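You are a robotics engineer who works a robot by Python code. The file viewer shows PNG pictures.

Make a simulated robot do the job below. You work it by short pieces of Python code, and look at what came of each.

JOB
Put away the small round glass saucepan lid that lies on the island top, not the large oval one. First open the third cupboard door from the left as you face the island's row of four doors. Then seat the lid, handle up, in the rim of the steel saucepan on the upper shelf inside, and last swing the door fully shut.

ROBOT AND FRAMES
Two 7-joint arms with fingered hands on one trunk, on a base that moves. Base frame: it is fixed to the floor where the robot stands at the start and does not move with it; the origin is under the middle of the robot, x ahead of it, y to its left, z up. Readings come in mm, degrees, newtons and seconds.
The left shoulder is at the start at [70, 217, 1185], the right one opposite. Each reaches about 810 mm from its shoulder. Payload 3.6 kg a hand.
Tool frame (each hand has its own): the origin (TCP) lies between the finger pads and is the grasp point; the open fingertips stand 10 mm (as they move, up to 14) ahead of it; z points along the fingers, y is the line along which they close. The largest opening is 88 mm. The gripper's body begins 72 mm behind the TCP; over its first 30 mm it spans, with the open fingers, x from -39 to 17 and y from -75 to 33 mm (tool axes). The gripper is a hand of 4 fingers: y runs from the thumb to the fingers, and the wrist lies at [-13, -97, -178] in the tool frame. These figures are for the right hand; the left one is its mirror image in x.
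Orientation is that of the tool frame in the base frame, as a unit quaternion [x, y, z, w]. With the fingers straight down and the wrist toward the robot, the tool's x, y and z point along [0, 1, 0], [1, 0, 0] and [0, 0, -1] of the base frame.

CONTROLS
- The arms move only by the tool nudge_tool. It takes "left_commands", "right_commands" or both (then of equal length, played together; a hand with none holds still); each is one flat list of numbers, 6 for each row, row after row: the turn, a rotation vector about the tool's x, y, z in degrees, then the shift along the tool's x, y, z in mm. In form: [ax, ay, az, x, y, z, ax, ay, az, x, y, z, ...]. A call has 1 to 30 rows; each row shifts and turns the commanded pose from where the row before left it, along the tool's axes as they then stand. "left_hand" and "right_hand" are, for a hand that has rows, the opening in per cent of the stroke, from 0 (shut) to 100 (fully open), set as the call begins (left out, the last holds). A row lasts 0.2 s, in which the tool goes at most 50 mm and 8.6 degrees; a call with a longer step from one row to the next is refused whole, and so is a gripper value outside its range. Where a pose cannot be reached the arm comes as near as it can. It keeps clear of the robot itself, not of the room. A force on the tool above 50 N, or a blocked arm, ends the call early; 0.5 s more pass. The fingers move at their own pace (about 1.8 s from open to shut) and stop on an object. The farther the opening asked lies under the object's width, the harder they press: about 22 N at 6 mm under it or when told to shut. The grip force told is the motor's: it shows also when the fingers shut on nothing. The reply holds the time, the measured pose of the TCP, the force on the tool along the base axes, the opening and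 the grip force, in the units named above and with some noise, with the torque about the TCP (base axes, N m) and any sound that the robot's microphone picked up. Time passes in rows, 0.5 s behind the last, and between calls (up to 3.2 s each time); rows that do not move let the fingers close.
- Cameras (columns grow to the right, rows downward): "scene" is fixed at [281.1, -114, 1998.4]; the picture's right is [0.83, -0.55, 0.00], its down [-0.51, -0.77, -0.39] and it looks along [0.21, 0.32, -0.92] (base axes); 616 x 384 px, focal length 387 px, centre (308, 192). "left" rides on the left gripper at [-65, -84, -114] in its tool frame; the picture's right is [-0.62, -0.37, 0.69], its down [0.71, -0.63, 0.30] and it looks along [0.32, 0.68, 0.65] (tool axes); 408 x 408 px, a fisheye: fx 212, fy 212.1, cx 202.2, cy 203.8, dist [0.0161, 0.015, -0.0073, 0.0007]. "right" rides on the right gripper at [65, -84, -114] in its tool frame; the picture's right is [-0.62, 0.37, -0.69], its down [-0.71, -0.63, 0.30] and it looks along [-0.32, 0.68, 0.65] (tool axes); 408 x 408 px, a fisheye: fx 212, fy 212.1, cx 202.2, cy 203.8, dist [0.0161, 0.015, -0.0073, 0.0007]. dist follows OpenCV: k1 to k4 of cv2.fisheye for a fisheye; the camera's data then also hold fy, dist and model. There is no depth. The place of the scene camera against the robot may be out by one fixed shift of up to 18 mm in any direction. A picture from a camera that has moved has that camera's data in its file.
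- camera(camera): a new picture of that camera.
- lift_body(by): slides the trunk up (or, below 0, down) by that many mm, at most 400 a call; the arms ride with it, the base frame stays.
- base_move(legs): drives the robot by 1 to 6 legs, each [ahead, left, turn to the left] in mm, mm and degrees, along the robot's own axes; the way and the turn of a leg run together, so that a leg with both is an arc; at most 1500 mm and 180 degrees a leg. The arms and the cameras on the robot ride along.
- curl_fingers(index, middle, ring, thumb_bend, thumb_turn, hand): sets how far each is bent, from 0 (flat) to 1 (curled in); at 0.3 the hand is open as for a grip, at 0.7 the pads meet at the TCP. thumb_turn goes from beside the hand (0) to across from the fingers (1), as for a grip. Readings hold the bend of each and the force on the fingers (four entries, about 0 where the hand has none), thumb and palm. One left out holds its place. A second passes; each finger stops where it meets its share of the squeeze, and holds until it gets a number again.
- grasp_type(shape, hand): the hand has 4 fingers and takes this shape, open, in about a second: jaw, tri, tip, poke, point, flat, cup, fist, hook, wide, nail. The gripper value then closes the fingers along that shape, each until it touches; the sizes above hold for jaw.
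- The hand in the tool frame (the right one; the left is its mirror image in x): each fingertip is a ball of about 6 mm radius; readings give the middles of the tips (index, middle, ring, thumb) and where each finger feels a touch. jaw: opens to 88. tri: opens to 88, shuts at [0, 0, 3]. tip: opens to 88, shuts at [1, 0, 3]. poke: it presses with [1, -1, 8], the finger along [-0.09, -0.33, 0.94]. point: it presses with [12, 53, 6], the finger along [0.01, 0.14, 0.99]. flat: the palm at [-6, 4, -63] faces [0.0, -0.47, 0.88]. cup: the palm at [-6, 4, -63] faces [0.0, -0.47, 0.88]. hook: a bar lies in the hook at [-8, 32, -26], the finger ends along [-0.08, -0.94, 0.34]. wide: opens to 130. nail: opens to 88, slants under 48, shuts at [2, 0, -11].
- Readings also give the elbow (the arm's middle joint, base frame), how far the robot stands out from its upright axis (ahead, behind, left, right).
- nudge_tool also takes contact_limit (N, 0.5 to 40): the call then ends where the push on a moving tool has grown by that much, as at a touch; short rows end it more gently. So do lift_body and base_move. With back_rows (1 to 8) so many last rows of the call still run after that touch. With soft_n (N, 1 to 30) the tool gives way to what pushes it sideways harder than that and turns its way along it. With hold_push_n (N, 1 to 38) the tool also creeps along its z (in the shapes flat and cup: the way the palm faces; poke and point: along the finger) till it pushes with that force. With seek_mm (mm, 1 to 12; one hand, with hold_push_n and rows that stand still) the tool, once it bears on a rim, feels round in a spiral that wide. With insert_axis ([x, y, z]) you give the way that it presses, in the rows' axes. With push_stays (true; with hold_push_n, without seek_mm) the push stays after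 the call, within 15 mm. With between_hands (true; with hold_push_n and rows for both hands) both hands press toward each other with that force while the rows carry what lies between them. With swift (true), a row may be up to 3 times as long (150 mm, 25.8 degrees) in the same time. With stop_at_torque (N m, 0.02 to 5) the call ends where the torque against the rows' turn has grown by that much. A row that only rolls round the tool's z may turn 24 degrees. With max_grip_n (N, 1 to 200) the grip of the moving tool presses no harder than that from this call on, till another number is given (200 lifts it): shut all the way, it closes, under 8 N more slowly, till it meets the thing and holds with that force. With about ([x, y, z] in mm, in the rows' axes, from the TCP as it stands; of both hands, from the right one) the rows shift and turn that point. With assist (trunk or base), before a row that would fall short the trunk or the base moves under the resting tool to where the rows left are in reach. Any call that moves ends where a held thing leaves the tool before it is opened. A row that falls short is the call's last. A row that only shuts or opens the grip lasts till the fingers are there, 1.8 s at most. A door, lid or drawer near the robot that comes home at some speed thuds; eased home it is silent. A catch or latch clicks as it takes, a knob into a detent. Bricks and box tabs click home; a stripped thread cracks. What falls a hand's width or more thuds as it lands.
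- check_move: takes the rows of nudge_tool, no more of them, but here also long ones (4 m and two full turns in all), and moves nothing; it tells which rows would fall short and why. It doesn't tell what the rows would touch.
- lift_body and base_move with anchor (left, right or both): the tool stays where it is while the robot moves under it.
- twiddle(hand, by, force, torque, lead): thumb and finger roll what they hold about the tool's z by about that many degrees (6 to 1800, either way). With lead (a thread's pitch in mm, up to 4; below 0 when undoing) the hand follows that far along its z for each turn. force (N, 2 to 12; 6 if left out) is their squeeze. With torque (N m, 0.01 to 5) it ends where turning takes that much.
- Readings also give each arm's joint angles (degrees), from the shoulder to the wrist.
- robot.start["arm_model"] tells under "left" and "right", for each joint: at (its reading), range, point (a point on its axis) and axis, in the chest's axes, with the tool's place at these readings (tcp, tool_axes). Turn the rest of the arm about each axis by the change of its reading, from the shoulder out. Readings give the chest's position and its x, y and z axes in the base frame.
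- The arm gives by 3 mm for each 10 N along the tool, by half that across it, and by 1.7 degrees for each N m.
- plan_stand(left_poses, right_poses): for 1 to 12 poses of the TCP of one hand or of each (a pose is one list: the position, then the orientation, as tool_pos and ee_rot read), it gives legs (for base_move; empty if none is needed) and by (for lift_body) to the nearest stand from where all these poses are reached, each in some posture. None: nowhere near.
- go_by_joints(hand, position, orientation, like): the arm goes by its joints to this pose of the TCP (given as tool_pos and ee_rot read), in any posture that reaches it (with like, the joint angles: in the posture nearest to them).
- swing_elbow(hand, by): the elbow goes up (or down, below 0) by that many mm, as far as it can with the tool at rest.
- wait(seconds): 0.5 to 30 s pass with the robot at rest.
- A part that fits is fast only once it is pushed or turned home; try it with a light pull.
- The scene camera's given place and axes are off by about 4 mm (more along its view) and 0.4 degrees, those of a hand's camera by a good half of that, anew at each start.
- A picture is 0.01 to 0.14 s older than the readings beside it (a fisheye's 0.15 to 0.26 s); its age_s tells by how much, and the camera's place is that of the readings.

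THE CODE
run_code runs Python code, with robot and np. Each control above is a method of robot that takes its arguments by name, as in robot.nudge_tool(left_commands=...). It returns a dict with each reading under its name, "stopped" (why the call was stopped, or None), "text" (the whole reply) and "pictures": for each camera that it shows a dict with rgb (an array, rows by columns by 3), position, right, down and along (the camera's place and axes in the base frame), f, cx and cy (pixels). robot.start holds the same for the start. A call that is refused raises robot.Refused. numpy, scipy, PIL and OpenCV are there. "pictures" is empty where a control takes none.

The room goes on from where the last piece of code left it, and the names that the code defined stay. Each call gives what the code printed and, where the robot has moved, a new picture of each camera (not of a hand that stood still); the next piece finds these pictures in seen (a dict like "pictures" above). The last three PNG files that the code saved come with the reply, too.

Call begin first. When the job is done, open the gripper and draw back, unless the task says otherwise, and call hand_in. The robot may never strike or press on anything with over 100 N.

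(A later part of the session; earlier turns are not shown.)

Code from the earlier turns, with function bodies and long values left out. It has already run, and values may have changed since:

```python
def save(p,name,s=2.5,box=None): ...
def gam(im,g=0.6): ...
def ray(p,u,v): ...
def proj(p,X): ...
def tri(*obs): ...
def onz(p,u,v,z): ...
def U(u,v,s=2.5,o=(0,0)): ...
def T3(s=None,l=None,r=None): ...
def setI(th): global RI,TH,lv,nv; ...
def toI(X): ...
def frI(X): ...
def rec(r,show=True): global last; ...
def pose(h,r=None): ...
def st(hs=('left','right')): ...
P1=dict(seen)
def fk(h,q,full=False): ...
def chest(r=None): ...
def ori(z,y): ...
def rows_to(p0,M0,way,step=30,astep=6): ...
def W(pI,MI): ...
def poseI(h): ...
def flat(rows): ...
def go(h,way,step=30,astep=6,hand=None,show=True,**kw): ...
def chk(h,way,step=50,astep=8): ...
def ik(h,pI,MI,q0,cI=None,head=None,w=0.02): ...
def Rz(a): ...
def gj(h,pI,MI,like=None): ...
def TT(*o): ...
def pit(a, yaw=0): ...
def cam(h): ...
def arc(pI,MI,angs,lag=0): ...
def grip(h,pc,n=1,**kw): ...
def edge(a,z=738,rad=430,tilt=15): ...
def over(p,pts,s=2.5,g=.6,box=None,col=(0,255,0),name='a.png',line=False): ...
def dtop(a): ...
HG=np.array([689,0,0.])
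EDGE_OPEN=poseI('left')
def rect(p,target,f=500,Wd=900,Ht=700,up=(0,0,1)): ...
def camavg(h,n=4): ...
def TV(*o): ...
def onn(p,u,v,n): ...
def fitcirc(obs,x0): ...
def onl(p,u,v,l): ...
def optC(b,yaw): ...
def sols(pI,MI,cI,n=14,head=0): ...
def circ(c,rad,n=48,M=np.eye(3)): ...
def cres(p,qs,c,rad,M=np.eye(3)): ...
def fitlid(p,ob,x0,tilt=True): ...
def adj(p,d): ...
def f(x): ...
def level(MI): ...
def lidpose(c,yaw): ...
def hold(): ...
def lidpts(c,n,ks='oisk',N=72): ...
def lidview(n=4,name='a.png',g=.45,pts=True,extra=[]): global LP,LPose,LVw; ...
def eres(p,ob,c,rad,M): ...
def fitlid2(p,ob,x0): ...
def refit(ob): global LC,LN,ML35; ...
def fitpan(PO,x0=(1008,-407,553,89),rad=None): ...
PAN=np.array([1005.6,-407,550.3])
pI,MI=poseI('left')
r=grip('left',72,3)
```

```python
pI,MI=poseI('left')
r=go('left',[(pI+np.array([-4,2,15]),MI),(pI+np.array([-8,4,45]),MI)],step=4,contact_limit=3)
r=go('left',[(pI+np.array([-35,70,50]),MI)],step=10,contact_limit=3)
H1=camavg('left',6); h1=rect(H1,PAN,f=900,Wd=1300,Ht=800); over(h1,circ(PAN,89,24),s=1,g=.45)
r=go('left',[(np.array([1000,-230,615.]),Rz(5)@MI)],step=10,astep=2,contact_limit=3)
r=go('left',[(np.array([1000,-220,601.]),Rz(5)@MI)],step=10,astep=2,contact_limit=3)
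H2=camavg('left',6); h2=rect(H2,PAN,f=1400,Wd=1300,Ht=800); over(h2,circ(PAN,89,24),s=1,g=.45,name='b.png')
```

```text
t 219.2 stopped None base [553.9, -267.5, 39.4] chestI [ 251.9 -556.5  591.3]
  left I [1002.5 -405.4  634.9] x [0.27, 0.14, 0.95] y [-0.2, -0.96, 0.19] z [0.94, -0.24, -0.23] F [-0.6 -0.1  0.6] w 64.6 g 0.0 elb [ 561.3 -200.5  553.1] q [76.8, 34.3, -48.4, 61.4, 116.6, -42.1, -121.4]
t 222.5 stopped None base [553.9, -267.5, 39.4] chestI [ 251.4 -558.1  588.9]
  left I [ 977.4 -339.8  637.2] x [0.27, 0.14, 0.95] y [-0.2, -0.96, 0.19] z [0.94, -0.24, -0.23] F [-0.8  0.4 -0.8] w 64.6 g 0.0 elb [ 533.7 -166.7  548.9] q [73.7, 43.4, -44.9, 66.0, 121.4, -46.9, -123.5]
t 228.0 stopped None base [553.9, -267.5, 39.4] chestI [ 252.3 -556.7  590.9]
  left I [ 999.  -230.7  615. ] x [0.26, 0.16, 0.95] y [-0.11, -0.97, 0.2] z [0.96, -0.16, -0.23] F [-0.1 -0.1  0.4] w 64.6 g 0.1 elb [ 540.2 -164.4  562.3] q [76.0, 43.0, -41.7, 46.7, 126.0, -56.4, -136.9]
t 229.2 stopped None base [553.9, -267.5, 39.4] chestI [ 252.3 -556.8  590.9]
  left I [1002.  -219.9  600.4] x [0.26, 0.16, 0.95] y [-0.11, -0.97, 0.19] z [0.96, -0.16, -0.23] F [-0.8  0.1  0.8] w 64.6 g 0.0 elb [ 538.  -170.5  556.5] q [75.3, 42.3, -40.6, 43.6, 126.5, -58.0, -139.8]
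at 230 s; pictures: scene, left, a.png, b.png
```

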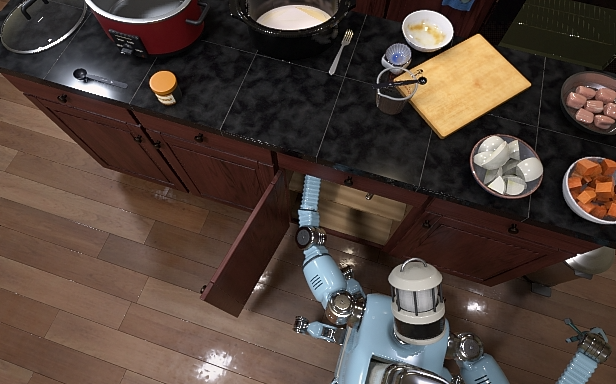

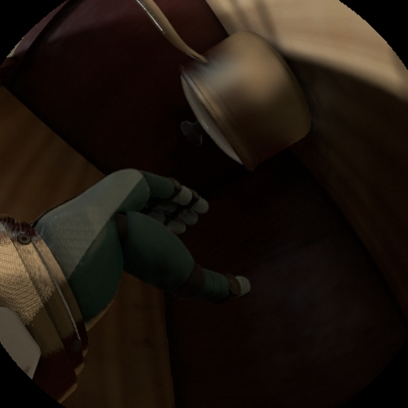

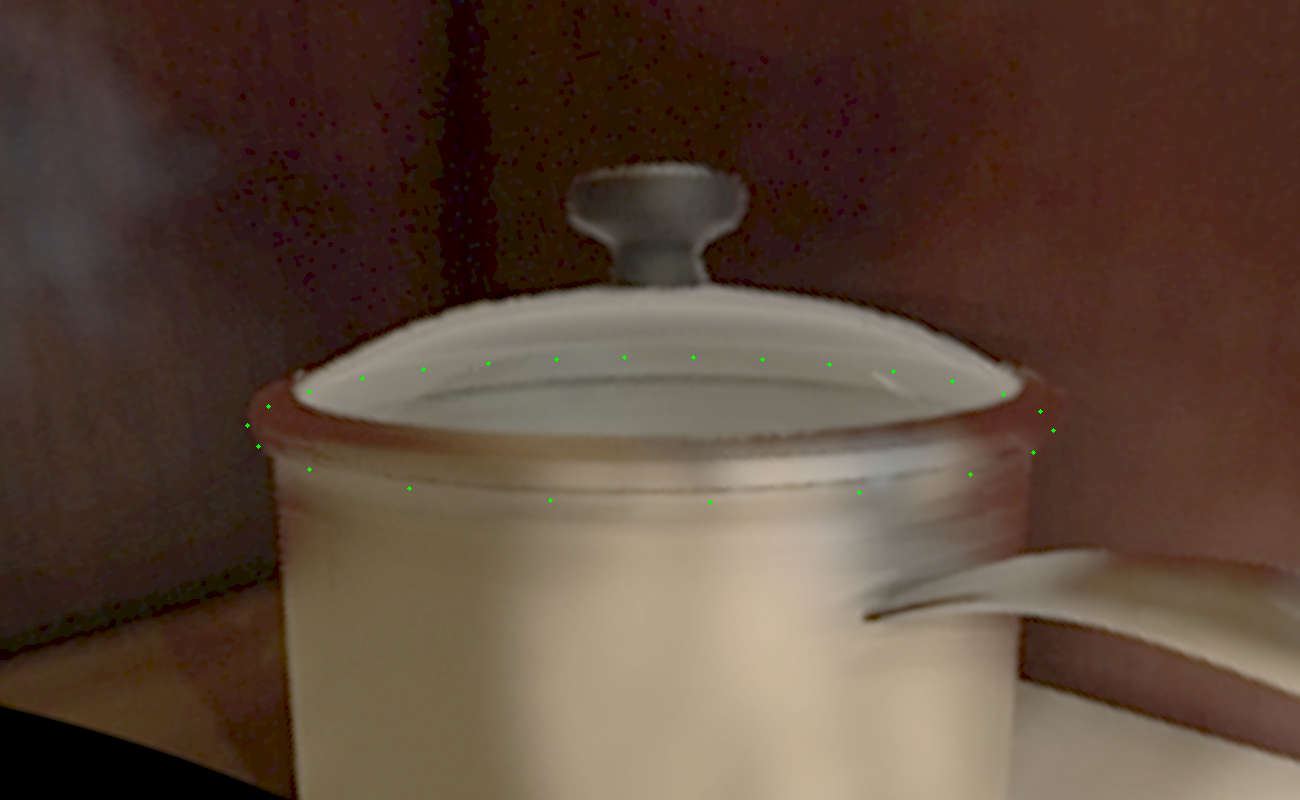

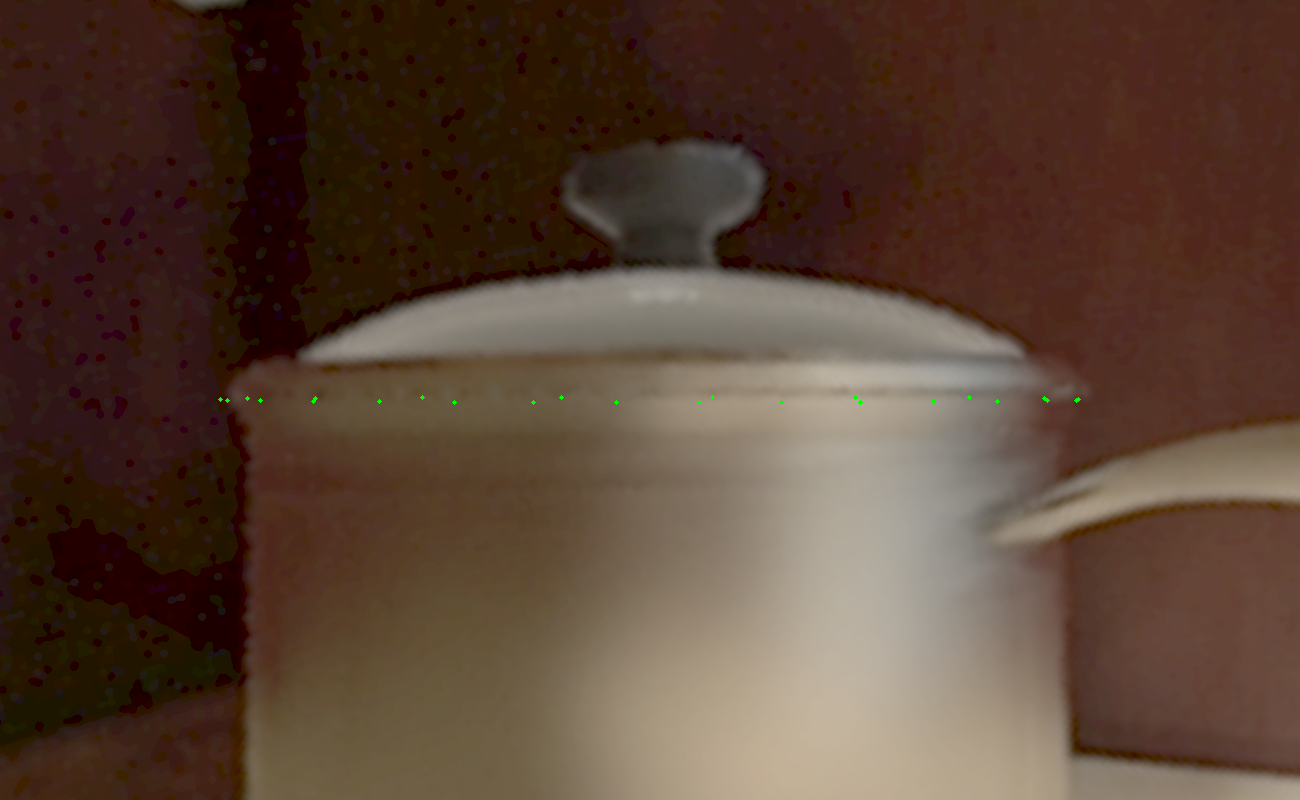

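```python
pI,MI=poseI('left')
r=go('left',[(np.array([960,-225,600.]),Rz(17)@MI)],step=10,astep=3,contact_limit=4)
pI,MI=poseI('left');print('wrist',pI+MI@[13,-97,-178])
r=rec(robot.base_move(legs=[[-420,0,0]],contact_limit=6))
H3=camavg('left',4); over(rect(H3,[1005,-330,560],f=600,Wd=1100,Ht=700),[],s=1,g=.5)
```

```text
t 231.9 stopped None base [553.9, -267.5, 39.4] chestI [ 252.3 -556.8  590.9]
  left I [ 959.6 -224.2  599.1] x [0.19, 0.23, 0.95] y [0.18, -0.96, 0.19] z [0.96, 0.14, -0.23] F [ 0.5  0.6 -0.7] w 64.6 g 0.1 elb [ 466.1 -106.5  545. ] q [65.2, 62.4, -48.5, 82.4, 111.2, -25.4, -106.8]
wrist [ 773.  -151.8  633.7]
t 240.8 stopped None base [226.4, -543.3, 39.4] chestI [-169.3 -556.6  589.4]
  left I [ 539.1 -227.2  600.1] x [0.2, 0.22, 0.95] y [0.18, -0.97, 0.19] z [0.96, 0.13, -0.23] F [-0.5 -0.5  0. ] w 64.6 g 0.1 elb [  43.6 -104.5  545.2] q [65.1, 62.4, -48.5, 82.5, 111.2, -25.3, -106.8]
  right I [   57.9 -1164.9   561.5] x [0.82, 0.57, -0.0] y [0.57, -0.82, -0.0] z [-0.0, -0.0, -1.0] F [0.3 1.1 0.3] w 87.4 g 0.0 elb [-278.2 -987.   595.9] q [92.4, 135.0, -64.0, 117.7, -100.7, 85.5, -144.6]
at 241 s; pictures: scene, right, left, a.png
```

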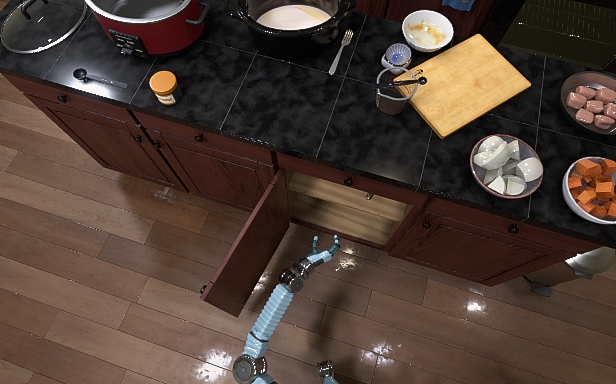

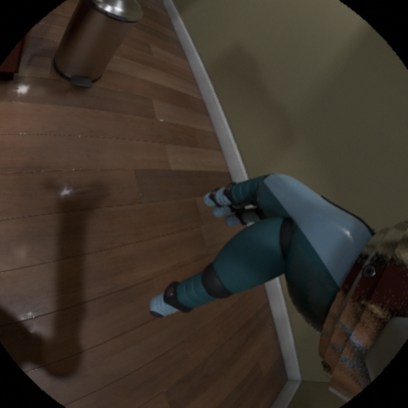

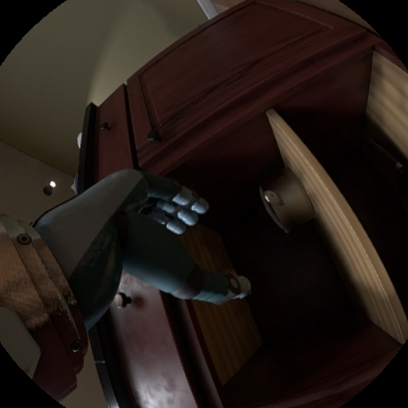

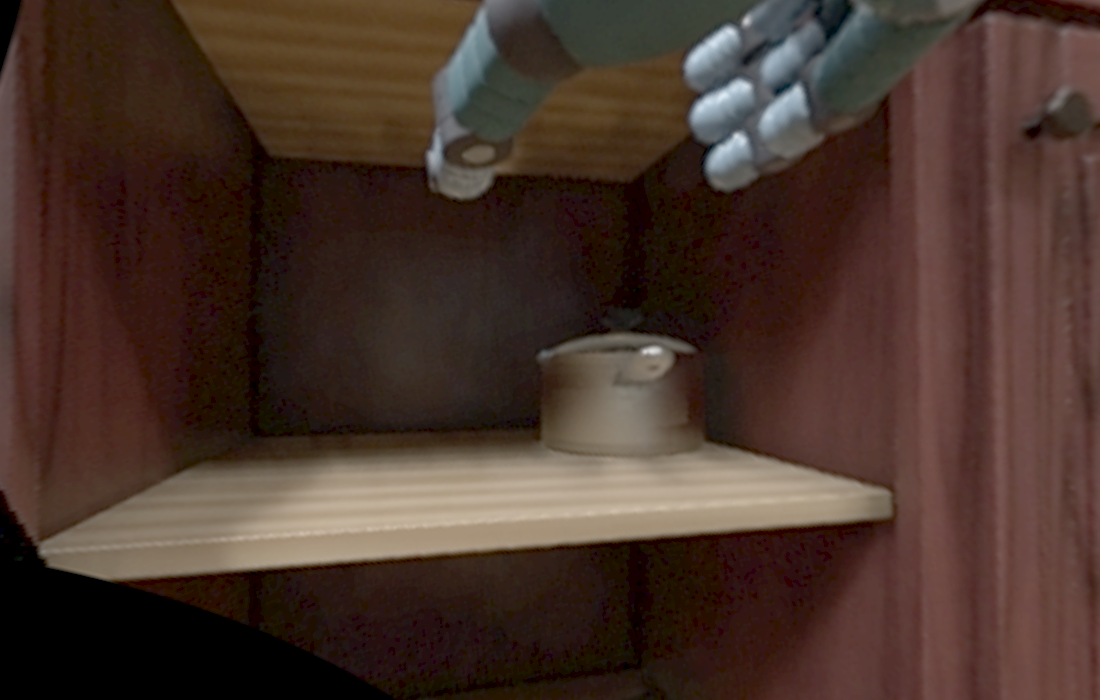

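```python
r=rec(robot.lift_body(by=400),False); r=rec(robot.lift_body(by=65),False)
r=rec(robot.base_move(legs=[[0,105,0]]))
pE,ME=EDGE_OPEN; print(pE)
way=[(np.array([420,-120,950.]),ori([.5,0,-1],[0,-1,0])),(pE+np.array([0,0,80]),ME)]
chk('left',way+[(pE,ME)]+arc(pE,ME,[-20,-40,-60,-70]))
```

```text
t 250.5 stopped None base [158.2, -454.8, 39.4] chestI [-169.1 -452.1 1053.6]
  left I [ 539.7 -121.9 1065.5] x [0.2, 0.22, 0.95] y [0.18, -0.97, 0.19] z [0.96, 0.13, -0.23] F [ 0.1 -0.7 -0.4] w 64.6 g 0.1 elb [  44.5   -0.2 1010.7] q [66.1, 62.7, -49.5, 82.5, 111.6, -25.2, -106.7]
  right I [   57.2 -1058.8  1024.5] x [0.82, 0.57, -0.0] y [0.57, -0.82, 0.0] z [-0.0, -0.0, -1.0] F [-0.6  0.2 -0.7] w 87.4 g 0.0 elb [-278.8 -880.6 1055.7] q [91.7, 135.0, -63.3, 117.6, -100.2, 85.4, -144.6]
[268.6  65.7 737.9]
every row is in reach
left fingertips at the last pose, as now bent (base frame): [[647.0, 24.0, 734.0], [645.0, 39.0, 735.0], [644.0, 52.0, 738.0], [573.0, 16.0, 735.0]]
at 251 s; pictures: scene, right, left
```

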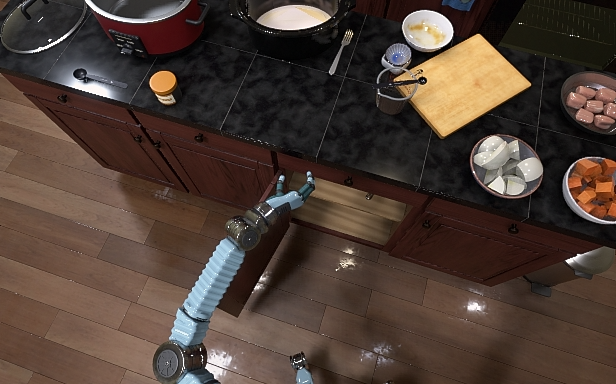

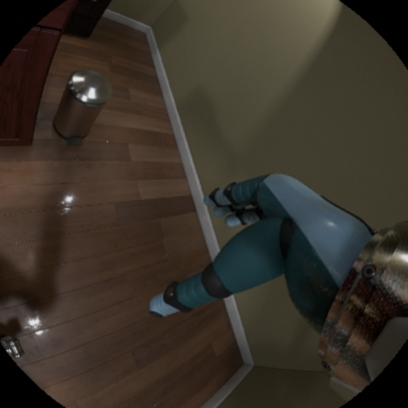

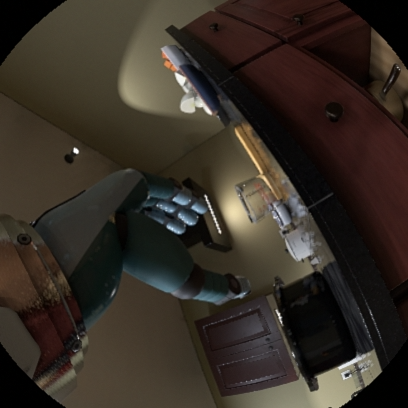

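```python
r=go('left',way,step=25,astep=5,hand=80)
r=go('left',[(pE,ME)],step=10,contact_limit=5)
if not r['stopped']:
    r=grip('left',0,2,max_grip_n=12)
    if 6<r['left_gripper_width']<30:
        pI,MI=poseI('left')
        r=go('left',arc(pI,MI,-np.arange(1.5,35,1.5)),step=20); print(r['left_moment'])
        if not r['stopped'] and np.linalg.norm(r['left_wrist_force'])<10:
            r=go('left',arc(pI,MI,-np.arange(36,69.1,1.5)),step=20); print(r['left_moment'])
```

```text
t 255.4 stopped None base [158.3, -454.9, 39.4] chestI [-169.4 -450.7 1050.5]
  left I [269.4  66.8 817.8] x [0.99, -0.17, 0.01] y [-0.17, -0.99, 0.0] z [0.01, -0.0, -1.0] F [ 0.2 -0.3  0.1] w 69.3 g 0.0 elb [   2.1   24.8 1018.2] q [63.8, 73.4, -63.5, 54.8, 116.3, -104.3, -116.3]
t 259.0 stopped None base [158.3, -454.9, 39.4] chestI [-167.9 -450.9 1049.7]
  left I [266.8  65.4 737.7] x [0.99, -0.17, -0.0] y [-0.17, -0.99, 0.0] z [-0.0, -0.0, -1.0] F [ 0.6 -0.4  0.3] w 69.3 g 0.2 elb [ 16.4  12.  992.5] q [59.4, 68.4, -70.2, 47.3, 119.0, -97.0, -124.1]
t 262.3 stopped None base [158.3, -454.9, 39.4] chestI [-167.9 -451.  1049.7]
  left I [266.6  65.5 737.7] x [0.98, -0.17, -0.0] y [-0.17, -0.98, -0.0] z [-0.0, 0.0, -1.0] F [ 1.3 -0.   1.1] w 12.0 g 11.9 elb [ 18.1  10.1 995.2] q [59.5, 68.5, -70.3, 47.7, 118.6, -96.9, -124.0]
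[[-5.0, 9.6, 2.8], [8.3, 9.2, 3.9], [23.4, 9.4, 0.9], [-0.2, -16.2, 3.5]] [4.9, 4.1, 3.3, 0.0, 12.1, 0.0] [0.01, 0.0, -0.11]
t 267.3 stopped None base [158.3, -454.9, 39.4] chestI [-168.8 -452.5 1059.2]
  left I [ 305.1 -187.3  736.9] x [0.91, 0.42, -0.01] y [0.42, -0.91, -0.0] z [-0.01, -0.0, -1.0] F [-2.1 -1.3 -0.7] w 11.9 g 11.8 elb [  -9.1   25.8 1003.4] q [53.5, 74.5, -72.0, 101.4, 107.4, -48.7, -52.9]
[-0.01, -0.01, -0.05]
t 272.4 stopped None base [158.3, -454.9, 39.4] chestI [-168.9 -452.6 1059. ]
  left I [ 477.5 -370.9  737.2] x [0.52, 0.85, -0.0] y [0.85, -0.52, 0.01] z [0.01, -0.01, -1.0] F [-1.4 -3.5 -2.2] w 11.6 g 10.9 elb [ 139.1 -122.7  961.1] q [65.7, 29.6, -76.6, 70.8, 62.8, -47.1, 12.0]
[-0.1, -0.01, -0.09]
at 272 s; pictures: scene, left
```

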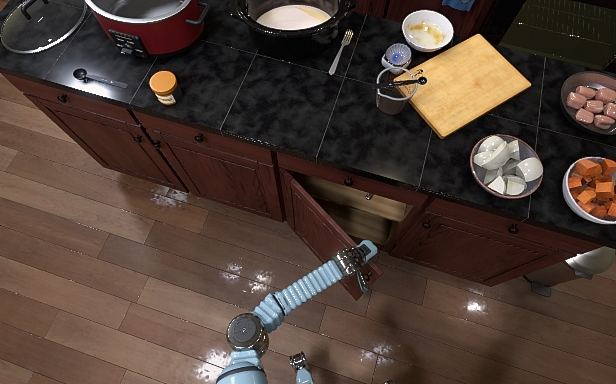

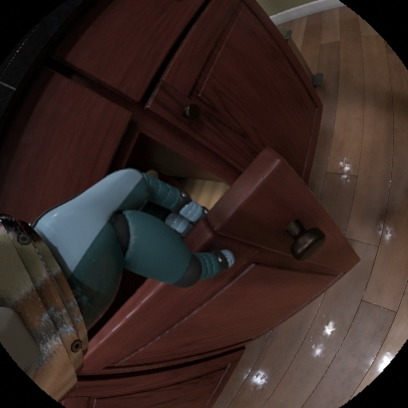

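```python
r=grip('left',70,2)
pI,MI=poseI('left')
r=go('left',[(pI+np.array([0,0,80]),MI)],step=20)
def pushpose(a,off=0,yaw=None): return (HG+Rz(-a)@(np.array([688-9-off,-385,722])-HG),pit(15,-a*.6 if yaw is None else yaw))
way=[(np.array([420,-300,830.]),pit(65,-25)),(np.array([425,-290,760.]),pit(35,-20)),pushpose(30,45)]
print(way[-1][0])
r=rec(robot.lift_body(by=0.1),False) if False else None
chk('left',way)
```

```text
t 275.1 stopped None base [158.3, -454.9, 39.4] chestI [-168.8 -452.3 1059. ]
  left I [ 478.7 -371.7  736.7] x [0.52, 0.85, -0.01] y [0.85, -0.52, 0.01] z [0.0, -0.01, -1.0] F [ 0.1  0.8 -0.3] w 61.7 g 0.1 elb [ 137.2 -122.6  955.8] q [65.7, 29.5, -76.5, 70.6, 62.7, -47.2, 12.0]
[[-5.5, 35.7, 3.7], [8.8, 35.9, 4.1], [22.9, 36.6, 1.1], [-0.8, -38.3, 3.0]] [0.0, 0.0, 0.1, 0.0, 0.0, 0.1] [0.0, -0.03, -0.03]
t 276.4 stopped None base [158.3, -454.9, 39.4] chestI [-168.7 -452.2 1059. ]
  left I [ 478.1 -369.9  818.1] x [0.52, 0.85, -0.01] y [0.85, -0.52, 0.01] z [0.0, -0.01, -1.0] F [-0.3  0.5  0. ] w 61.7 g 0.1 elb [ 140.6 -112.7  987. ] q [71.4, 32.0, -72.6, 76.5, 65.4, -56.5, 12.9]
[ 448.9 -305.9  722. ]
every row is in reach
left fingertips at the last pose, as now bent (base frame): [[554.0, 52.0, 757.0], [549.0, 65.0, 757.0], [541.0, 77.0, 759.0], [534.0, 50.0, 686.0]]
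at 276 s; pictures: scene, left
```

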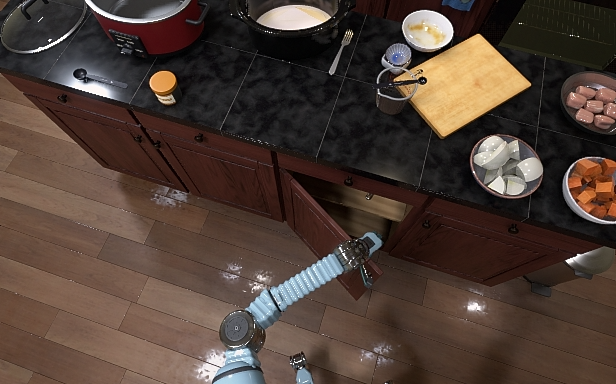

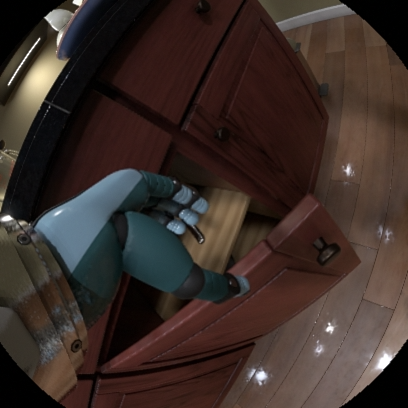

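```python
r=go('left',way,step=20,astep=5,hand=0,max_grip_n=10)
r=rec(robot.lift_body(by=-170,anchor='left'),False)
r=rec(robot.base_move(legs=[[90,-40,0]],anchor='left'))
chk('left',[pushpose(30,10)]+[pushpose(a) for a in (25,20,15,10,5,0,-1.5)])
```

```text
t 280.5 stopped None base [158.3, -454.9, 39.4] chestI [-168.8 -452.  1059.3]
  left I [ 450.1 -304.3  723.1] x [0.3, 0.95, 0.01] y [0.24, -0.08, 0.97] z [0.92, -0.29, -0.26] F [-0.1  0.6  1.1] w 0.3 g 10.3 elb [ -39.2 -249.2  784.9] q [6.2, -3.5, 5.2, 69.5, -34.3, 42.3, 31.1]
t 286.8 stopped None base [251.7, -429.9, 39.3] chestI [ -79.8 -492.9  886. ]
  left I [ 447.5 -305.   723.6] x [0.31, 0.95, 0.01] y [0.24, -0.09, 0.97] z [0.92, -0.29, -0.26] F [ 0.9 -0.1 -0.6] w 0.3 g 9.9 elb [ -53.8 -196.4  623.6] q [-16.0, 16.0, 1.4, 121.4, -34.5, 12.3, 53.6]
  right I [  146.8 -1098.2   856.6] x [0.82, 0.57, -0.0] y [0.57, -0.82, 0.0] z [-0.0, -0.0, -1.0] F [-1.1 -0.5  0. ] w 87.4 g 0.0 elb [-190.9 -918.2  893.9] q [91.6, 135.5, -63.7, 118.0, -100.2, 84.8, -144.5]
every row is in reach
left fingertips at the last pose, as now bent (base frame): [[782.0, 144.0, 724.0], [773.0, 153.0, 722.0], [762.0, 163.0, 725.0], [776.0, 146.0, 718.0]]
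at 287 s; pictures: scene, right, left
```

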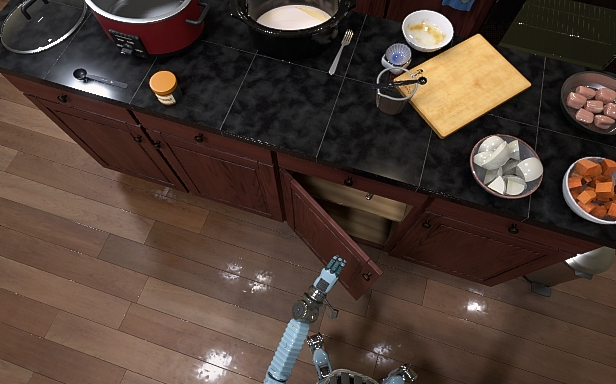

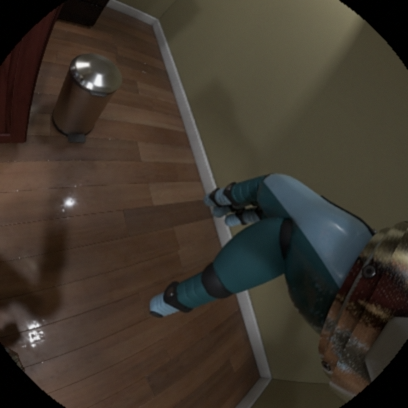

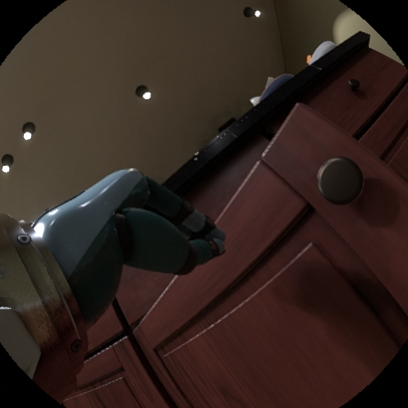

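```python
def other(r): print([l for l in r['text'].split('\n') if not l.startswith(('left_','right_','chest','trunk','stands','robot x','left joints','right joints'))])
r=go('left',[pushpose(30,8)]+[pushpose(a) for a in (28,25,20,15,10,6)],step=8,contact_limit=10); other(r)
if not r['stopped']:
    r=go('left',[pushpose(a) for a in (3,0,-1.5)],step=2,contact_limit=8); other(r)
J1=camavg('left'); over(rect(J1,[688,-500,730],f=600,Wd=1000,Ht=700),[],s=1)
```

```text
t 297.5 stopped None base [251.8, -429.9, 39.3] chestI [ -79.3 -493.   885.9]
  left I [ 640.  -381.3  722.9] x [0.06, 1.0, -0.0] y [0.26, -0.02, 0.97] z [0.96, -0.06, -0.26] F [-0.3 -0.3 -0.4] w 0.3 g 10.2 elb [ 146.2 -226.   661.5] q [28.9, 12.8, -29.6, 77.3, 77.0, 25.8, -58.4]
['clock: 297.5']
t 302.6 stopped stopped in row 23 (left hand): the force on the tool changed by as much as was asked; the commanded pose now lies on the row's line, as far along as the tool got base [251.8, -429.8, 39.3] chestI [ -80.  -492.8  885.9]
  left I [ 676.1 -384.8  721.3] x [0.0, 1.0, 0.01] y [0.26, -0.01, 0.97] z [0.97, 0.0, -0.26] F [-4.7  1.2  1. ] w 0.3 g 10.5 elb [ 178.4 -248.4  680. ] q [37.2, 8.0, -31.4, 63.4, 73.2, 29.7, -54.6]
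['clock: 302.6', 'heard: click', "stopped in row 23 (left hand): the force on the tool changed by as much as was asked; the commanded pose now lies on the row's line, as far along as the tool got"]
at 303 s; pictures: scene, left, a.png
```

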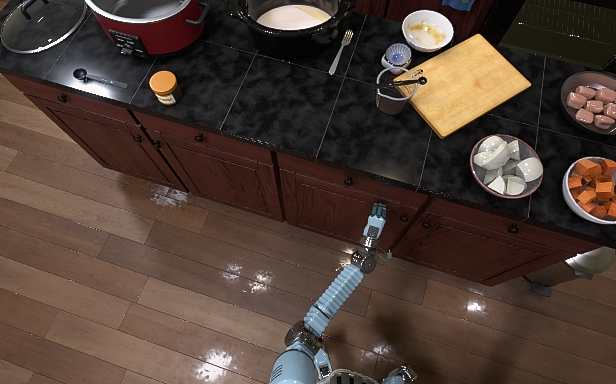

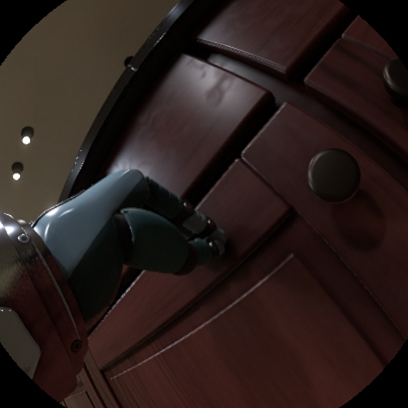

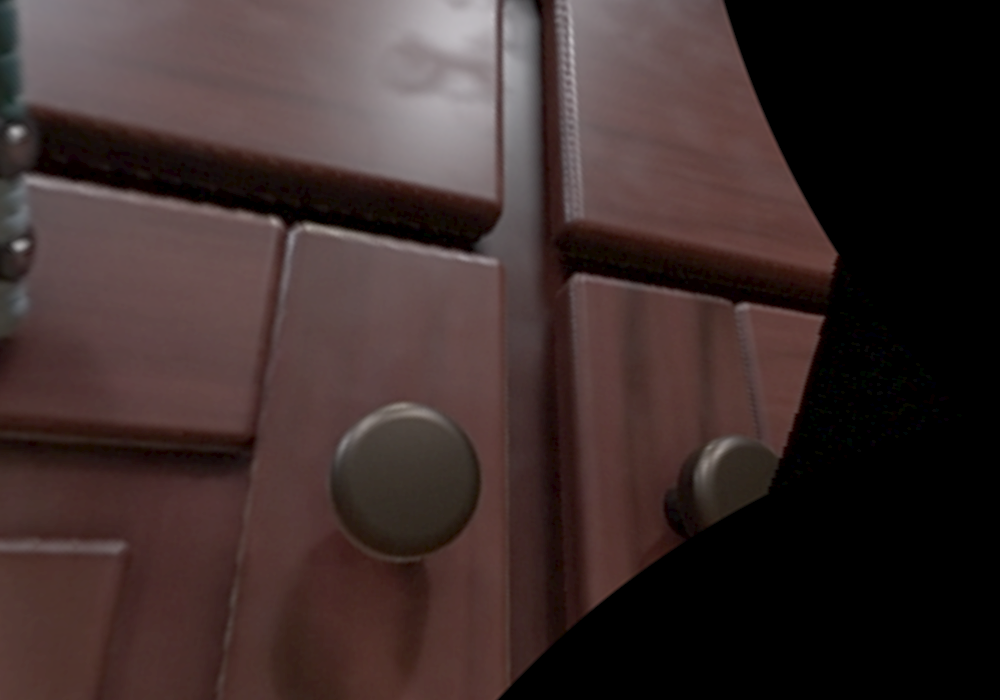

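```python
pI,MI=poseI('left')
r=go('left',[(pI+np.array([-40,0,0]),MI)],step=10)
r=go('left',[(np.array([539,-399.4,698.7]),pit(10))],step=20,hand=100,max_grip_n=200)
J2=camavg('left')
over(J2,[[663.1,-472.1,690],[661.6,-551.7,689.6],[685.2,-499.8,757.2],[687,-442.8,756.9]],name='a.png')
r=rec(robot.base_move(legs=[[-150,0,0]]))
rec(robot.wait(seconds=2),False)
sc=robot.camera(camera='scene')['pictures']['scene']
save(np.vstack([gam(P1['scene']['rgb'])[:300],gam(sc['rgb'])[:300]]),'b.png',2)
```

```text
t 304.4 stopped None base [251.8, -429.8, 39.3] chestI [ -79.3 -492.9  885.9]
  left I [ 637.1 -385.4  720.5] x [-0.0, 1.0, 0.01] y [0.26, -0.01, 0.97] z [0.97, 0.0, -0.26] F [ 0.2 -0.1 -0.7] w 0.3 g 10.5 elb [ 142.5 -242.6  655.5] q [27.8, 9.5, -28.1, 77.4, 78.3, 27.8, -64.8]
t 306.0 stopped None base [251.9, -429.8, 39.3] chestI [ -79.5 -493.   885.5]
  left I [ 539.3 -398.6  698.9] x [-0.0, 1.0, -0.01] y [0.18, 0.01, 0.98] z [0.98, -0.0, -0.18] F [ 1.3  0.1 -0.3] w 81.4 g 0.1 elb [  73.9 -212.   624.8] q [12.5, 16.5, -33.9, 95.3, 74.9, 38.9, -64.1]
t 311.1 stopped None base [139.3, -526.3, 39.0] chestI [-228.3 -490.5  885.5]
  left I [ 390.9 -398.   697.7] x [-0.0, 1.0, -0.01] y [0.18, 0.01, 0.98] z [0.98, 0.0, -0.18] F [-0.4  0.1 -0.2] w 81.4 g 0.0 elb [ -72.6 -211.5  627.6] q [12.4, 16.5, -33.9, 95.2, 74.8, 38.9, -64.1]
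  right I [   -0.2 -1098.5   855.3] x [0.82, 0.57, -0.0] y [0.57, -0.82, -0.0] z [-0.0, -0.0, -1.0] F [-0.3 -0.8 -0.1] w 87.4 g 0.0 elb [-339.8 -923.4  894.5] q [91.4, 135.4, -63.6, 117.7, -100.1, 84.9, -144.6]
at 314 s; pictures: scene, right, left, a.png, b.png
```

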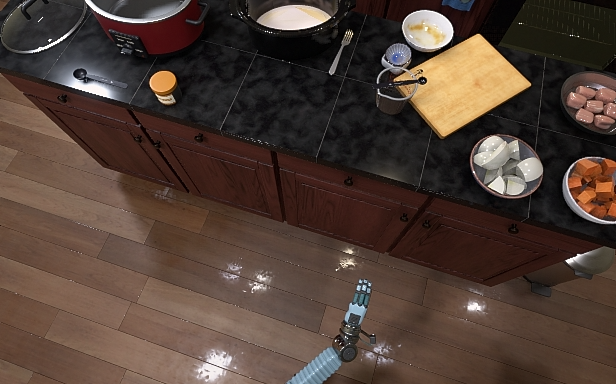

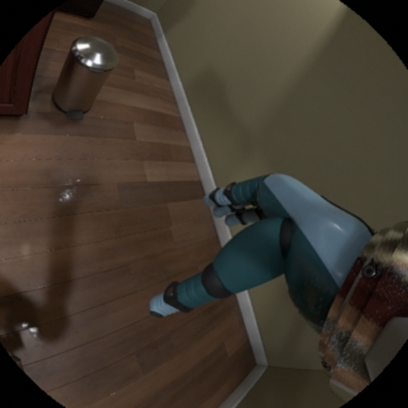

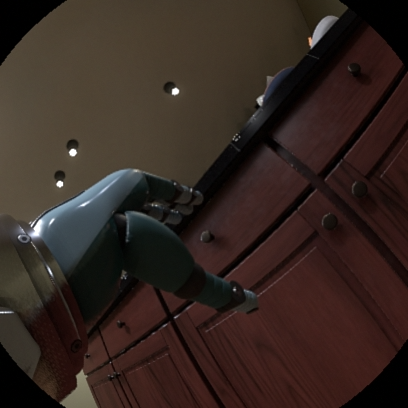

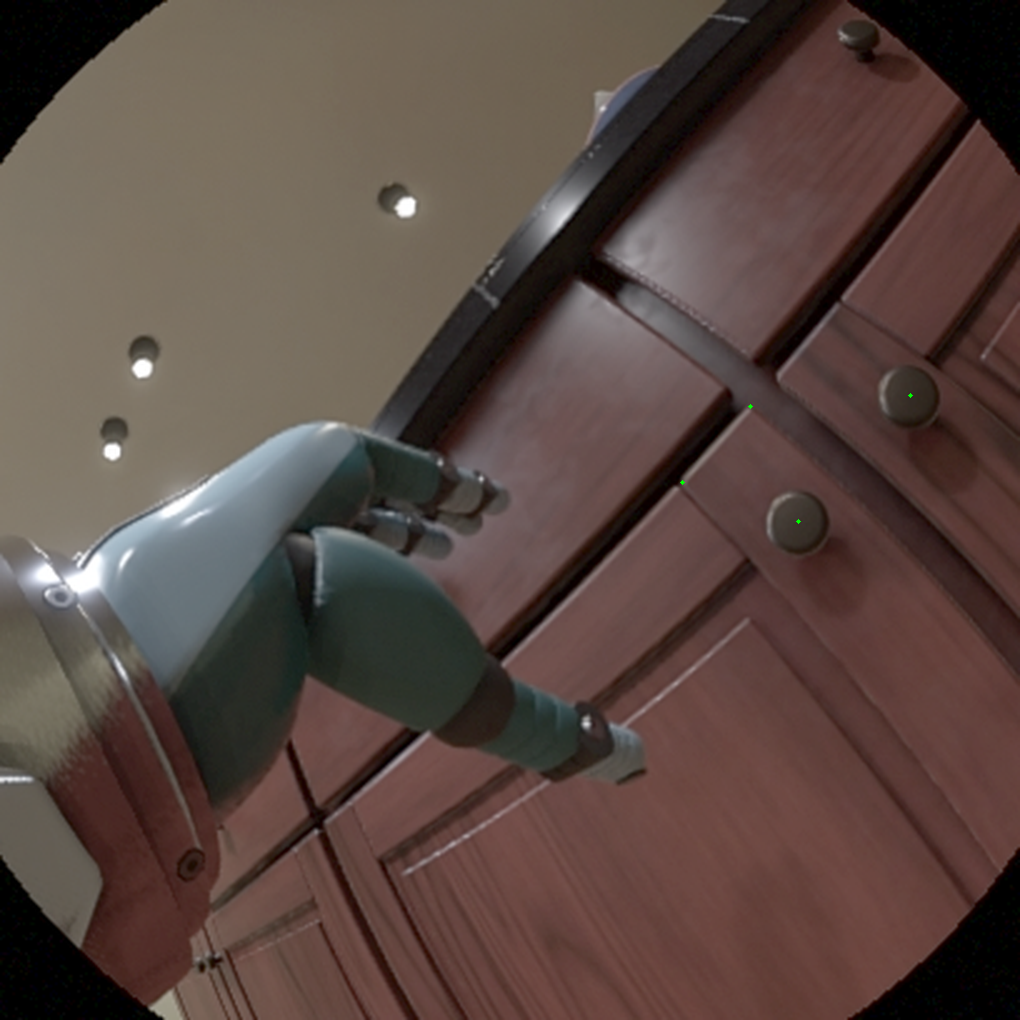

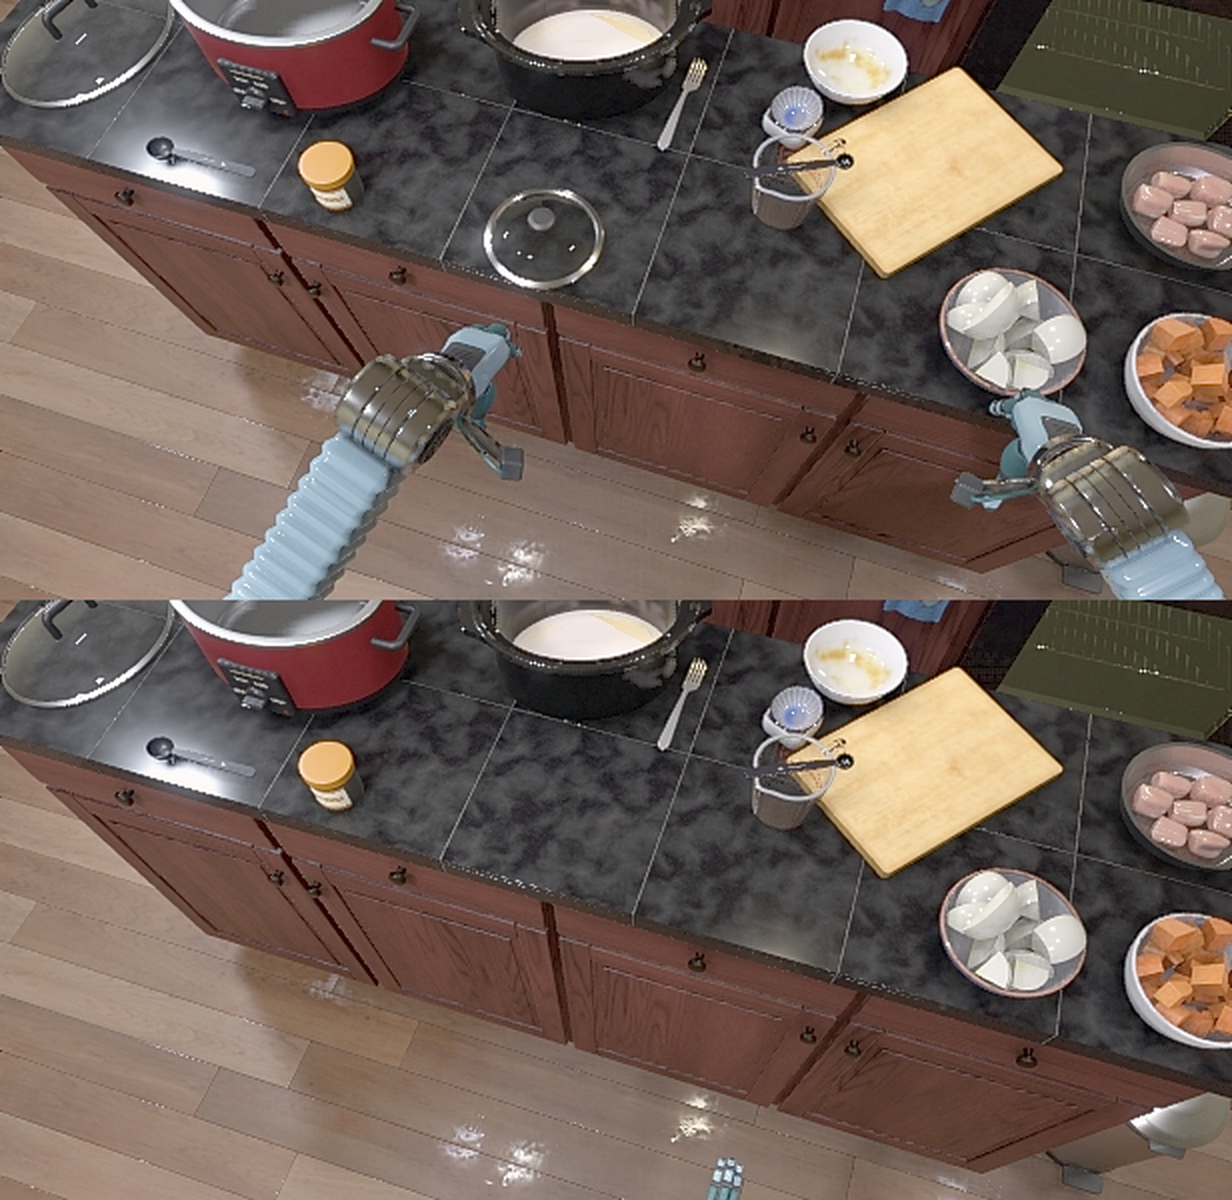

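Request:
hand_in()

```text
Handed in.
```

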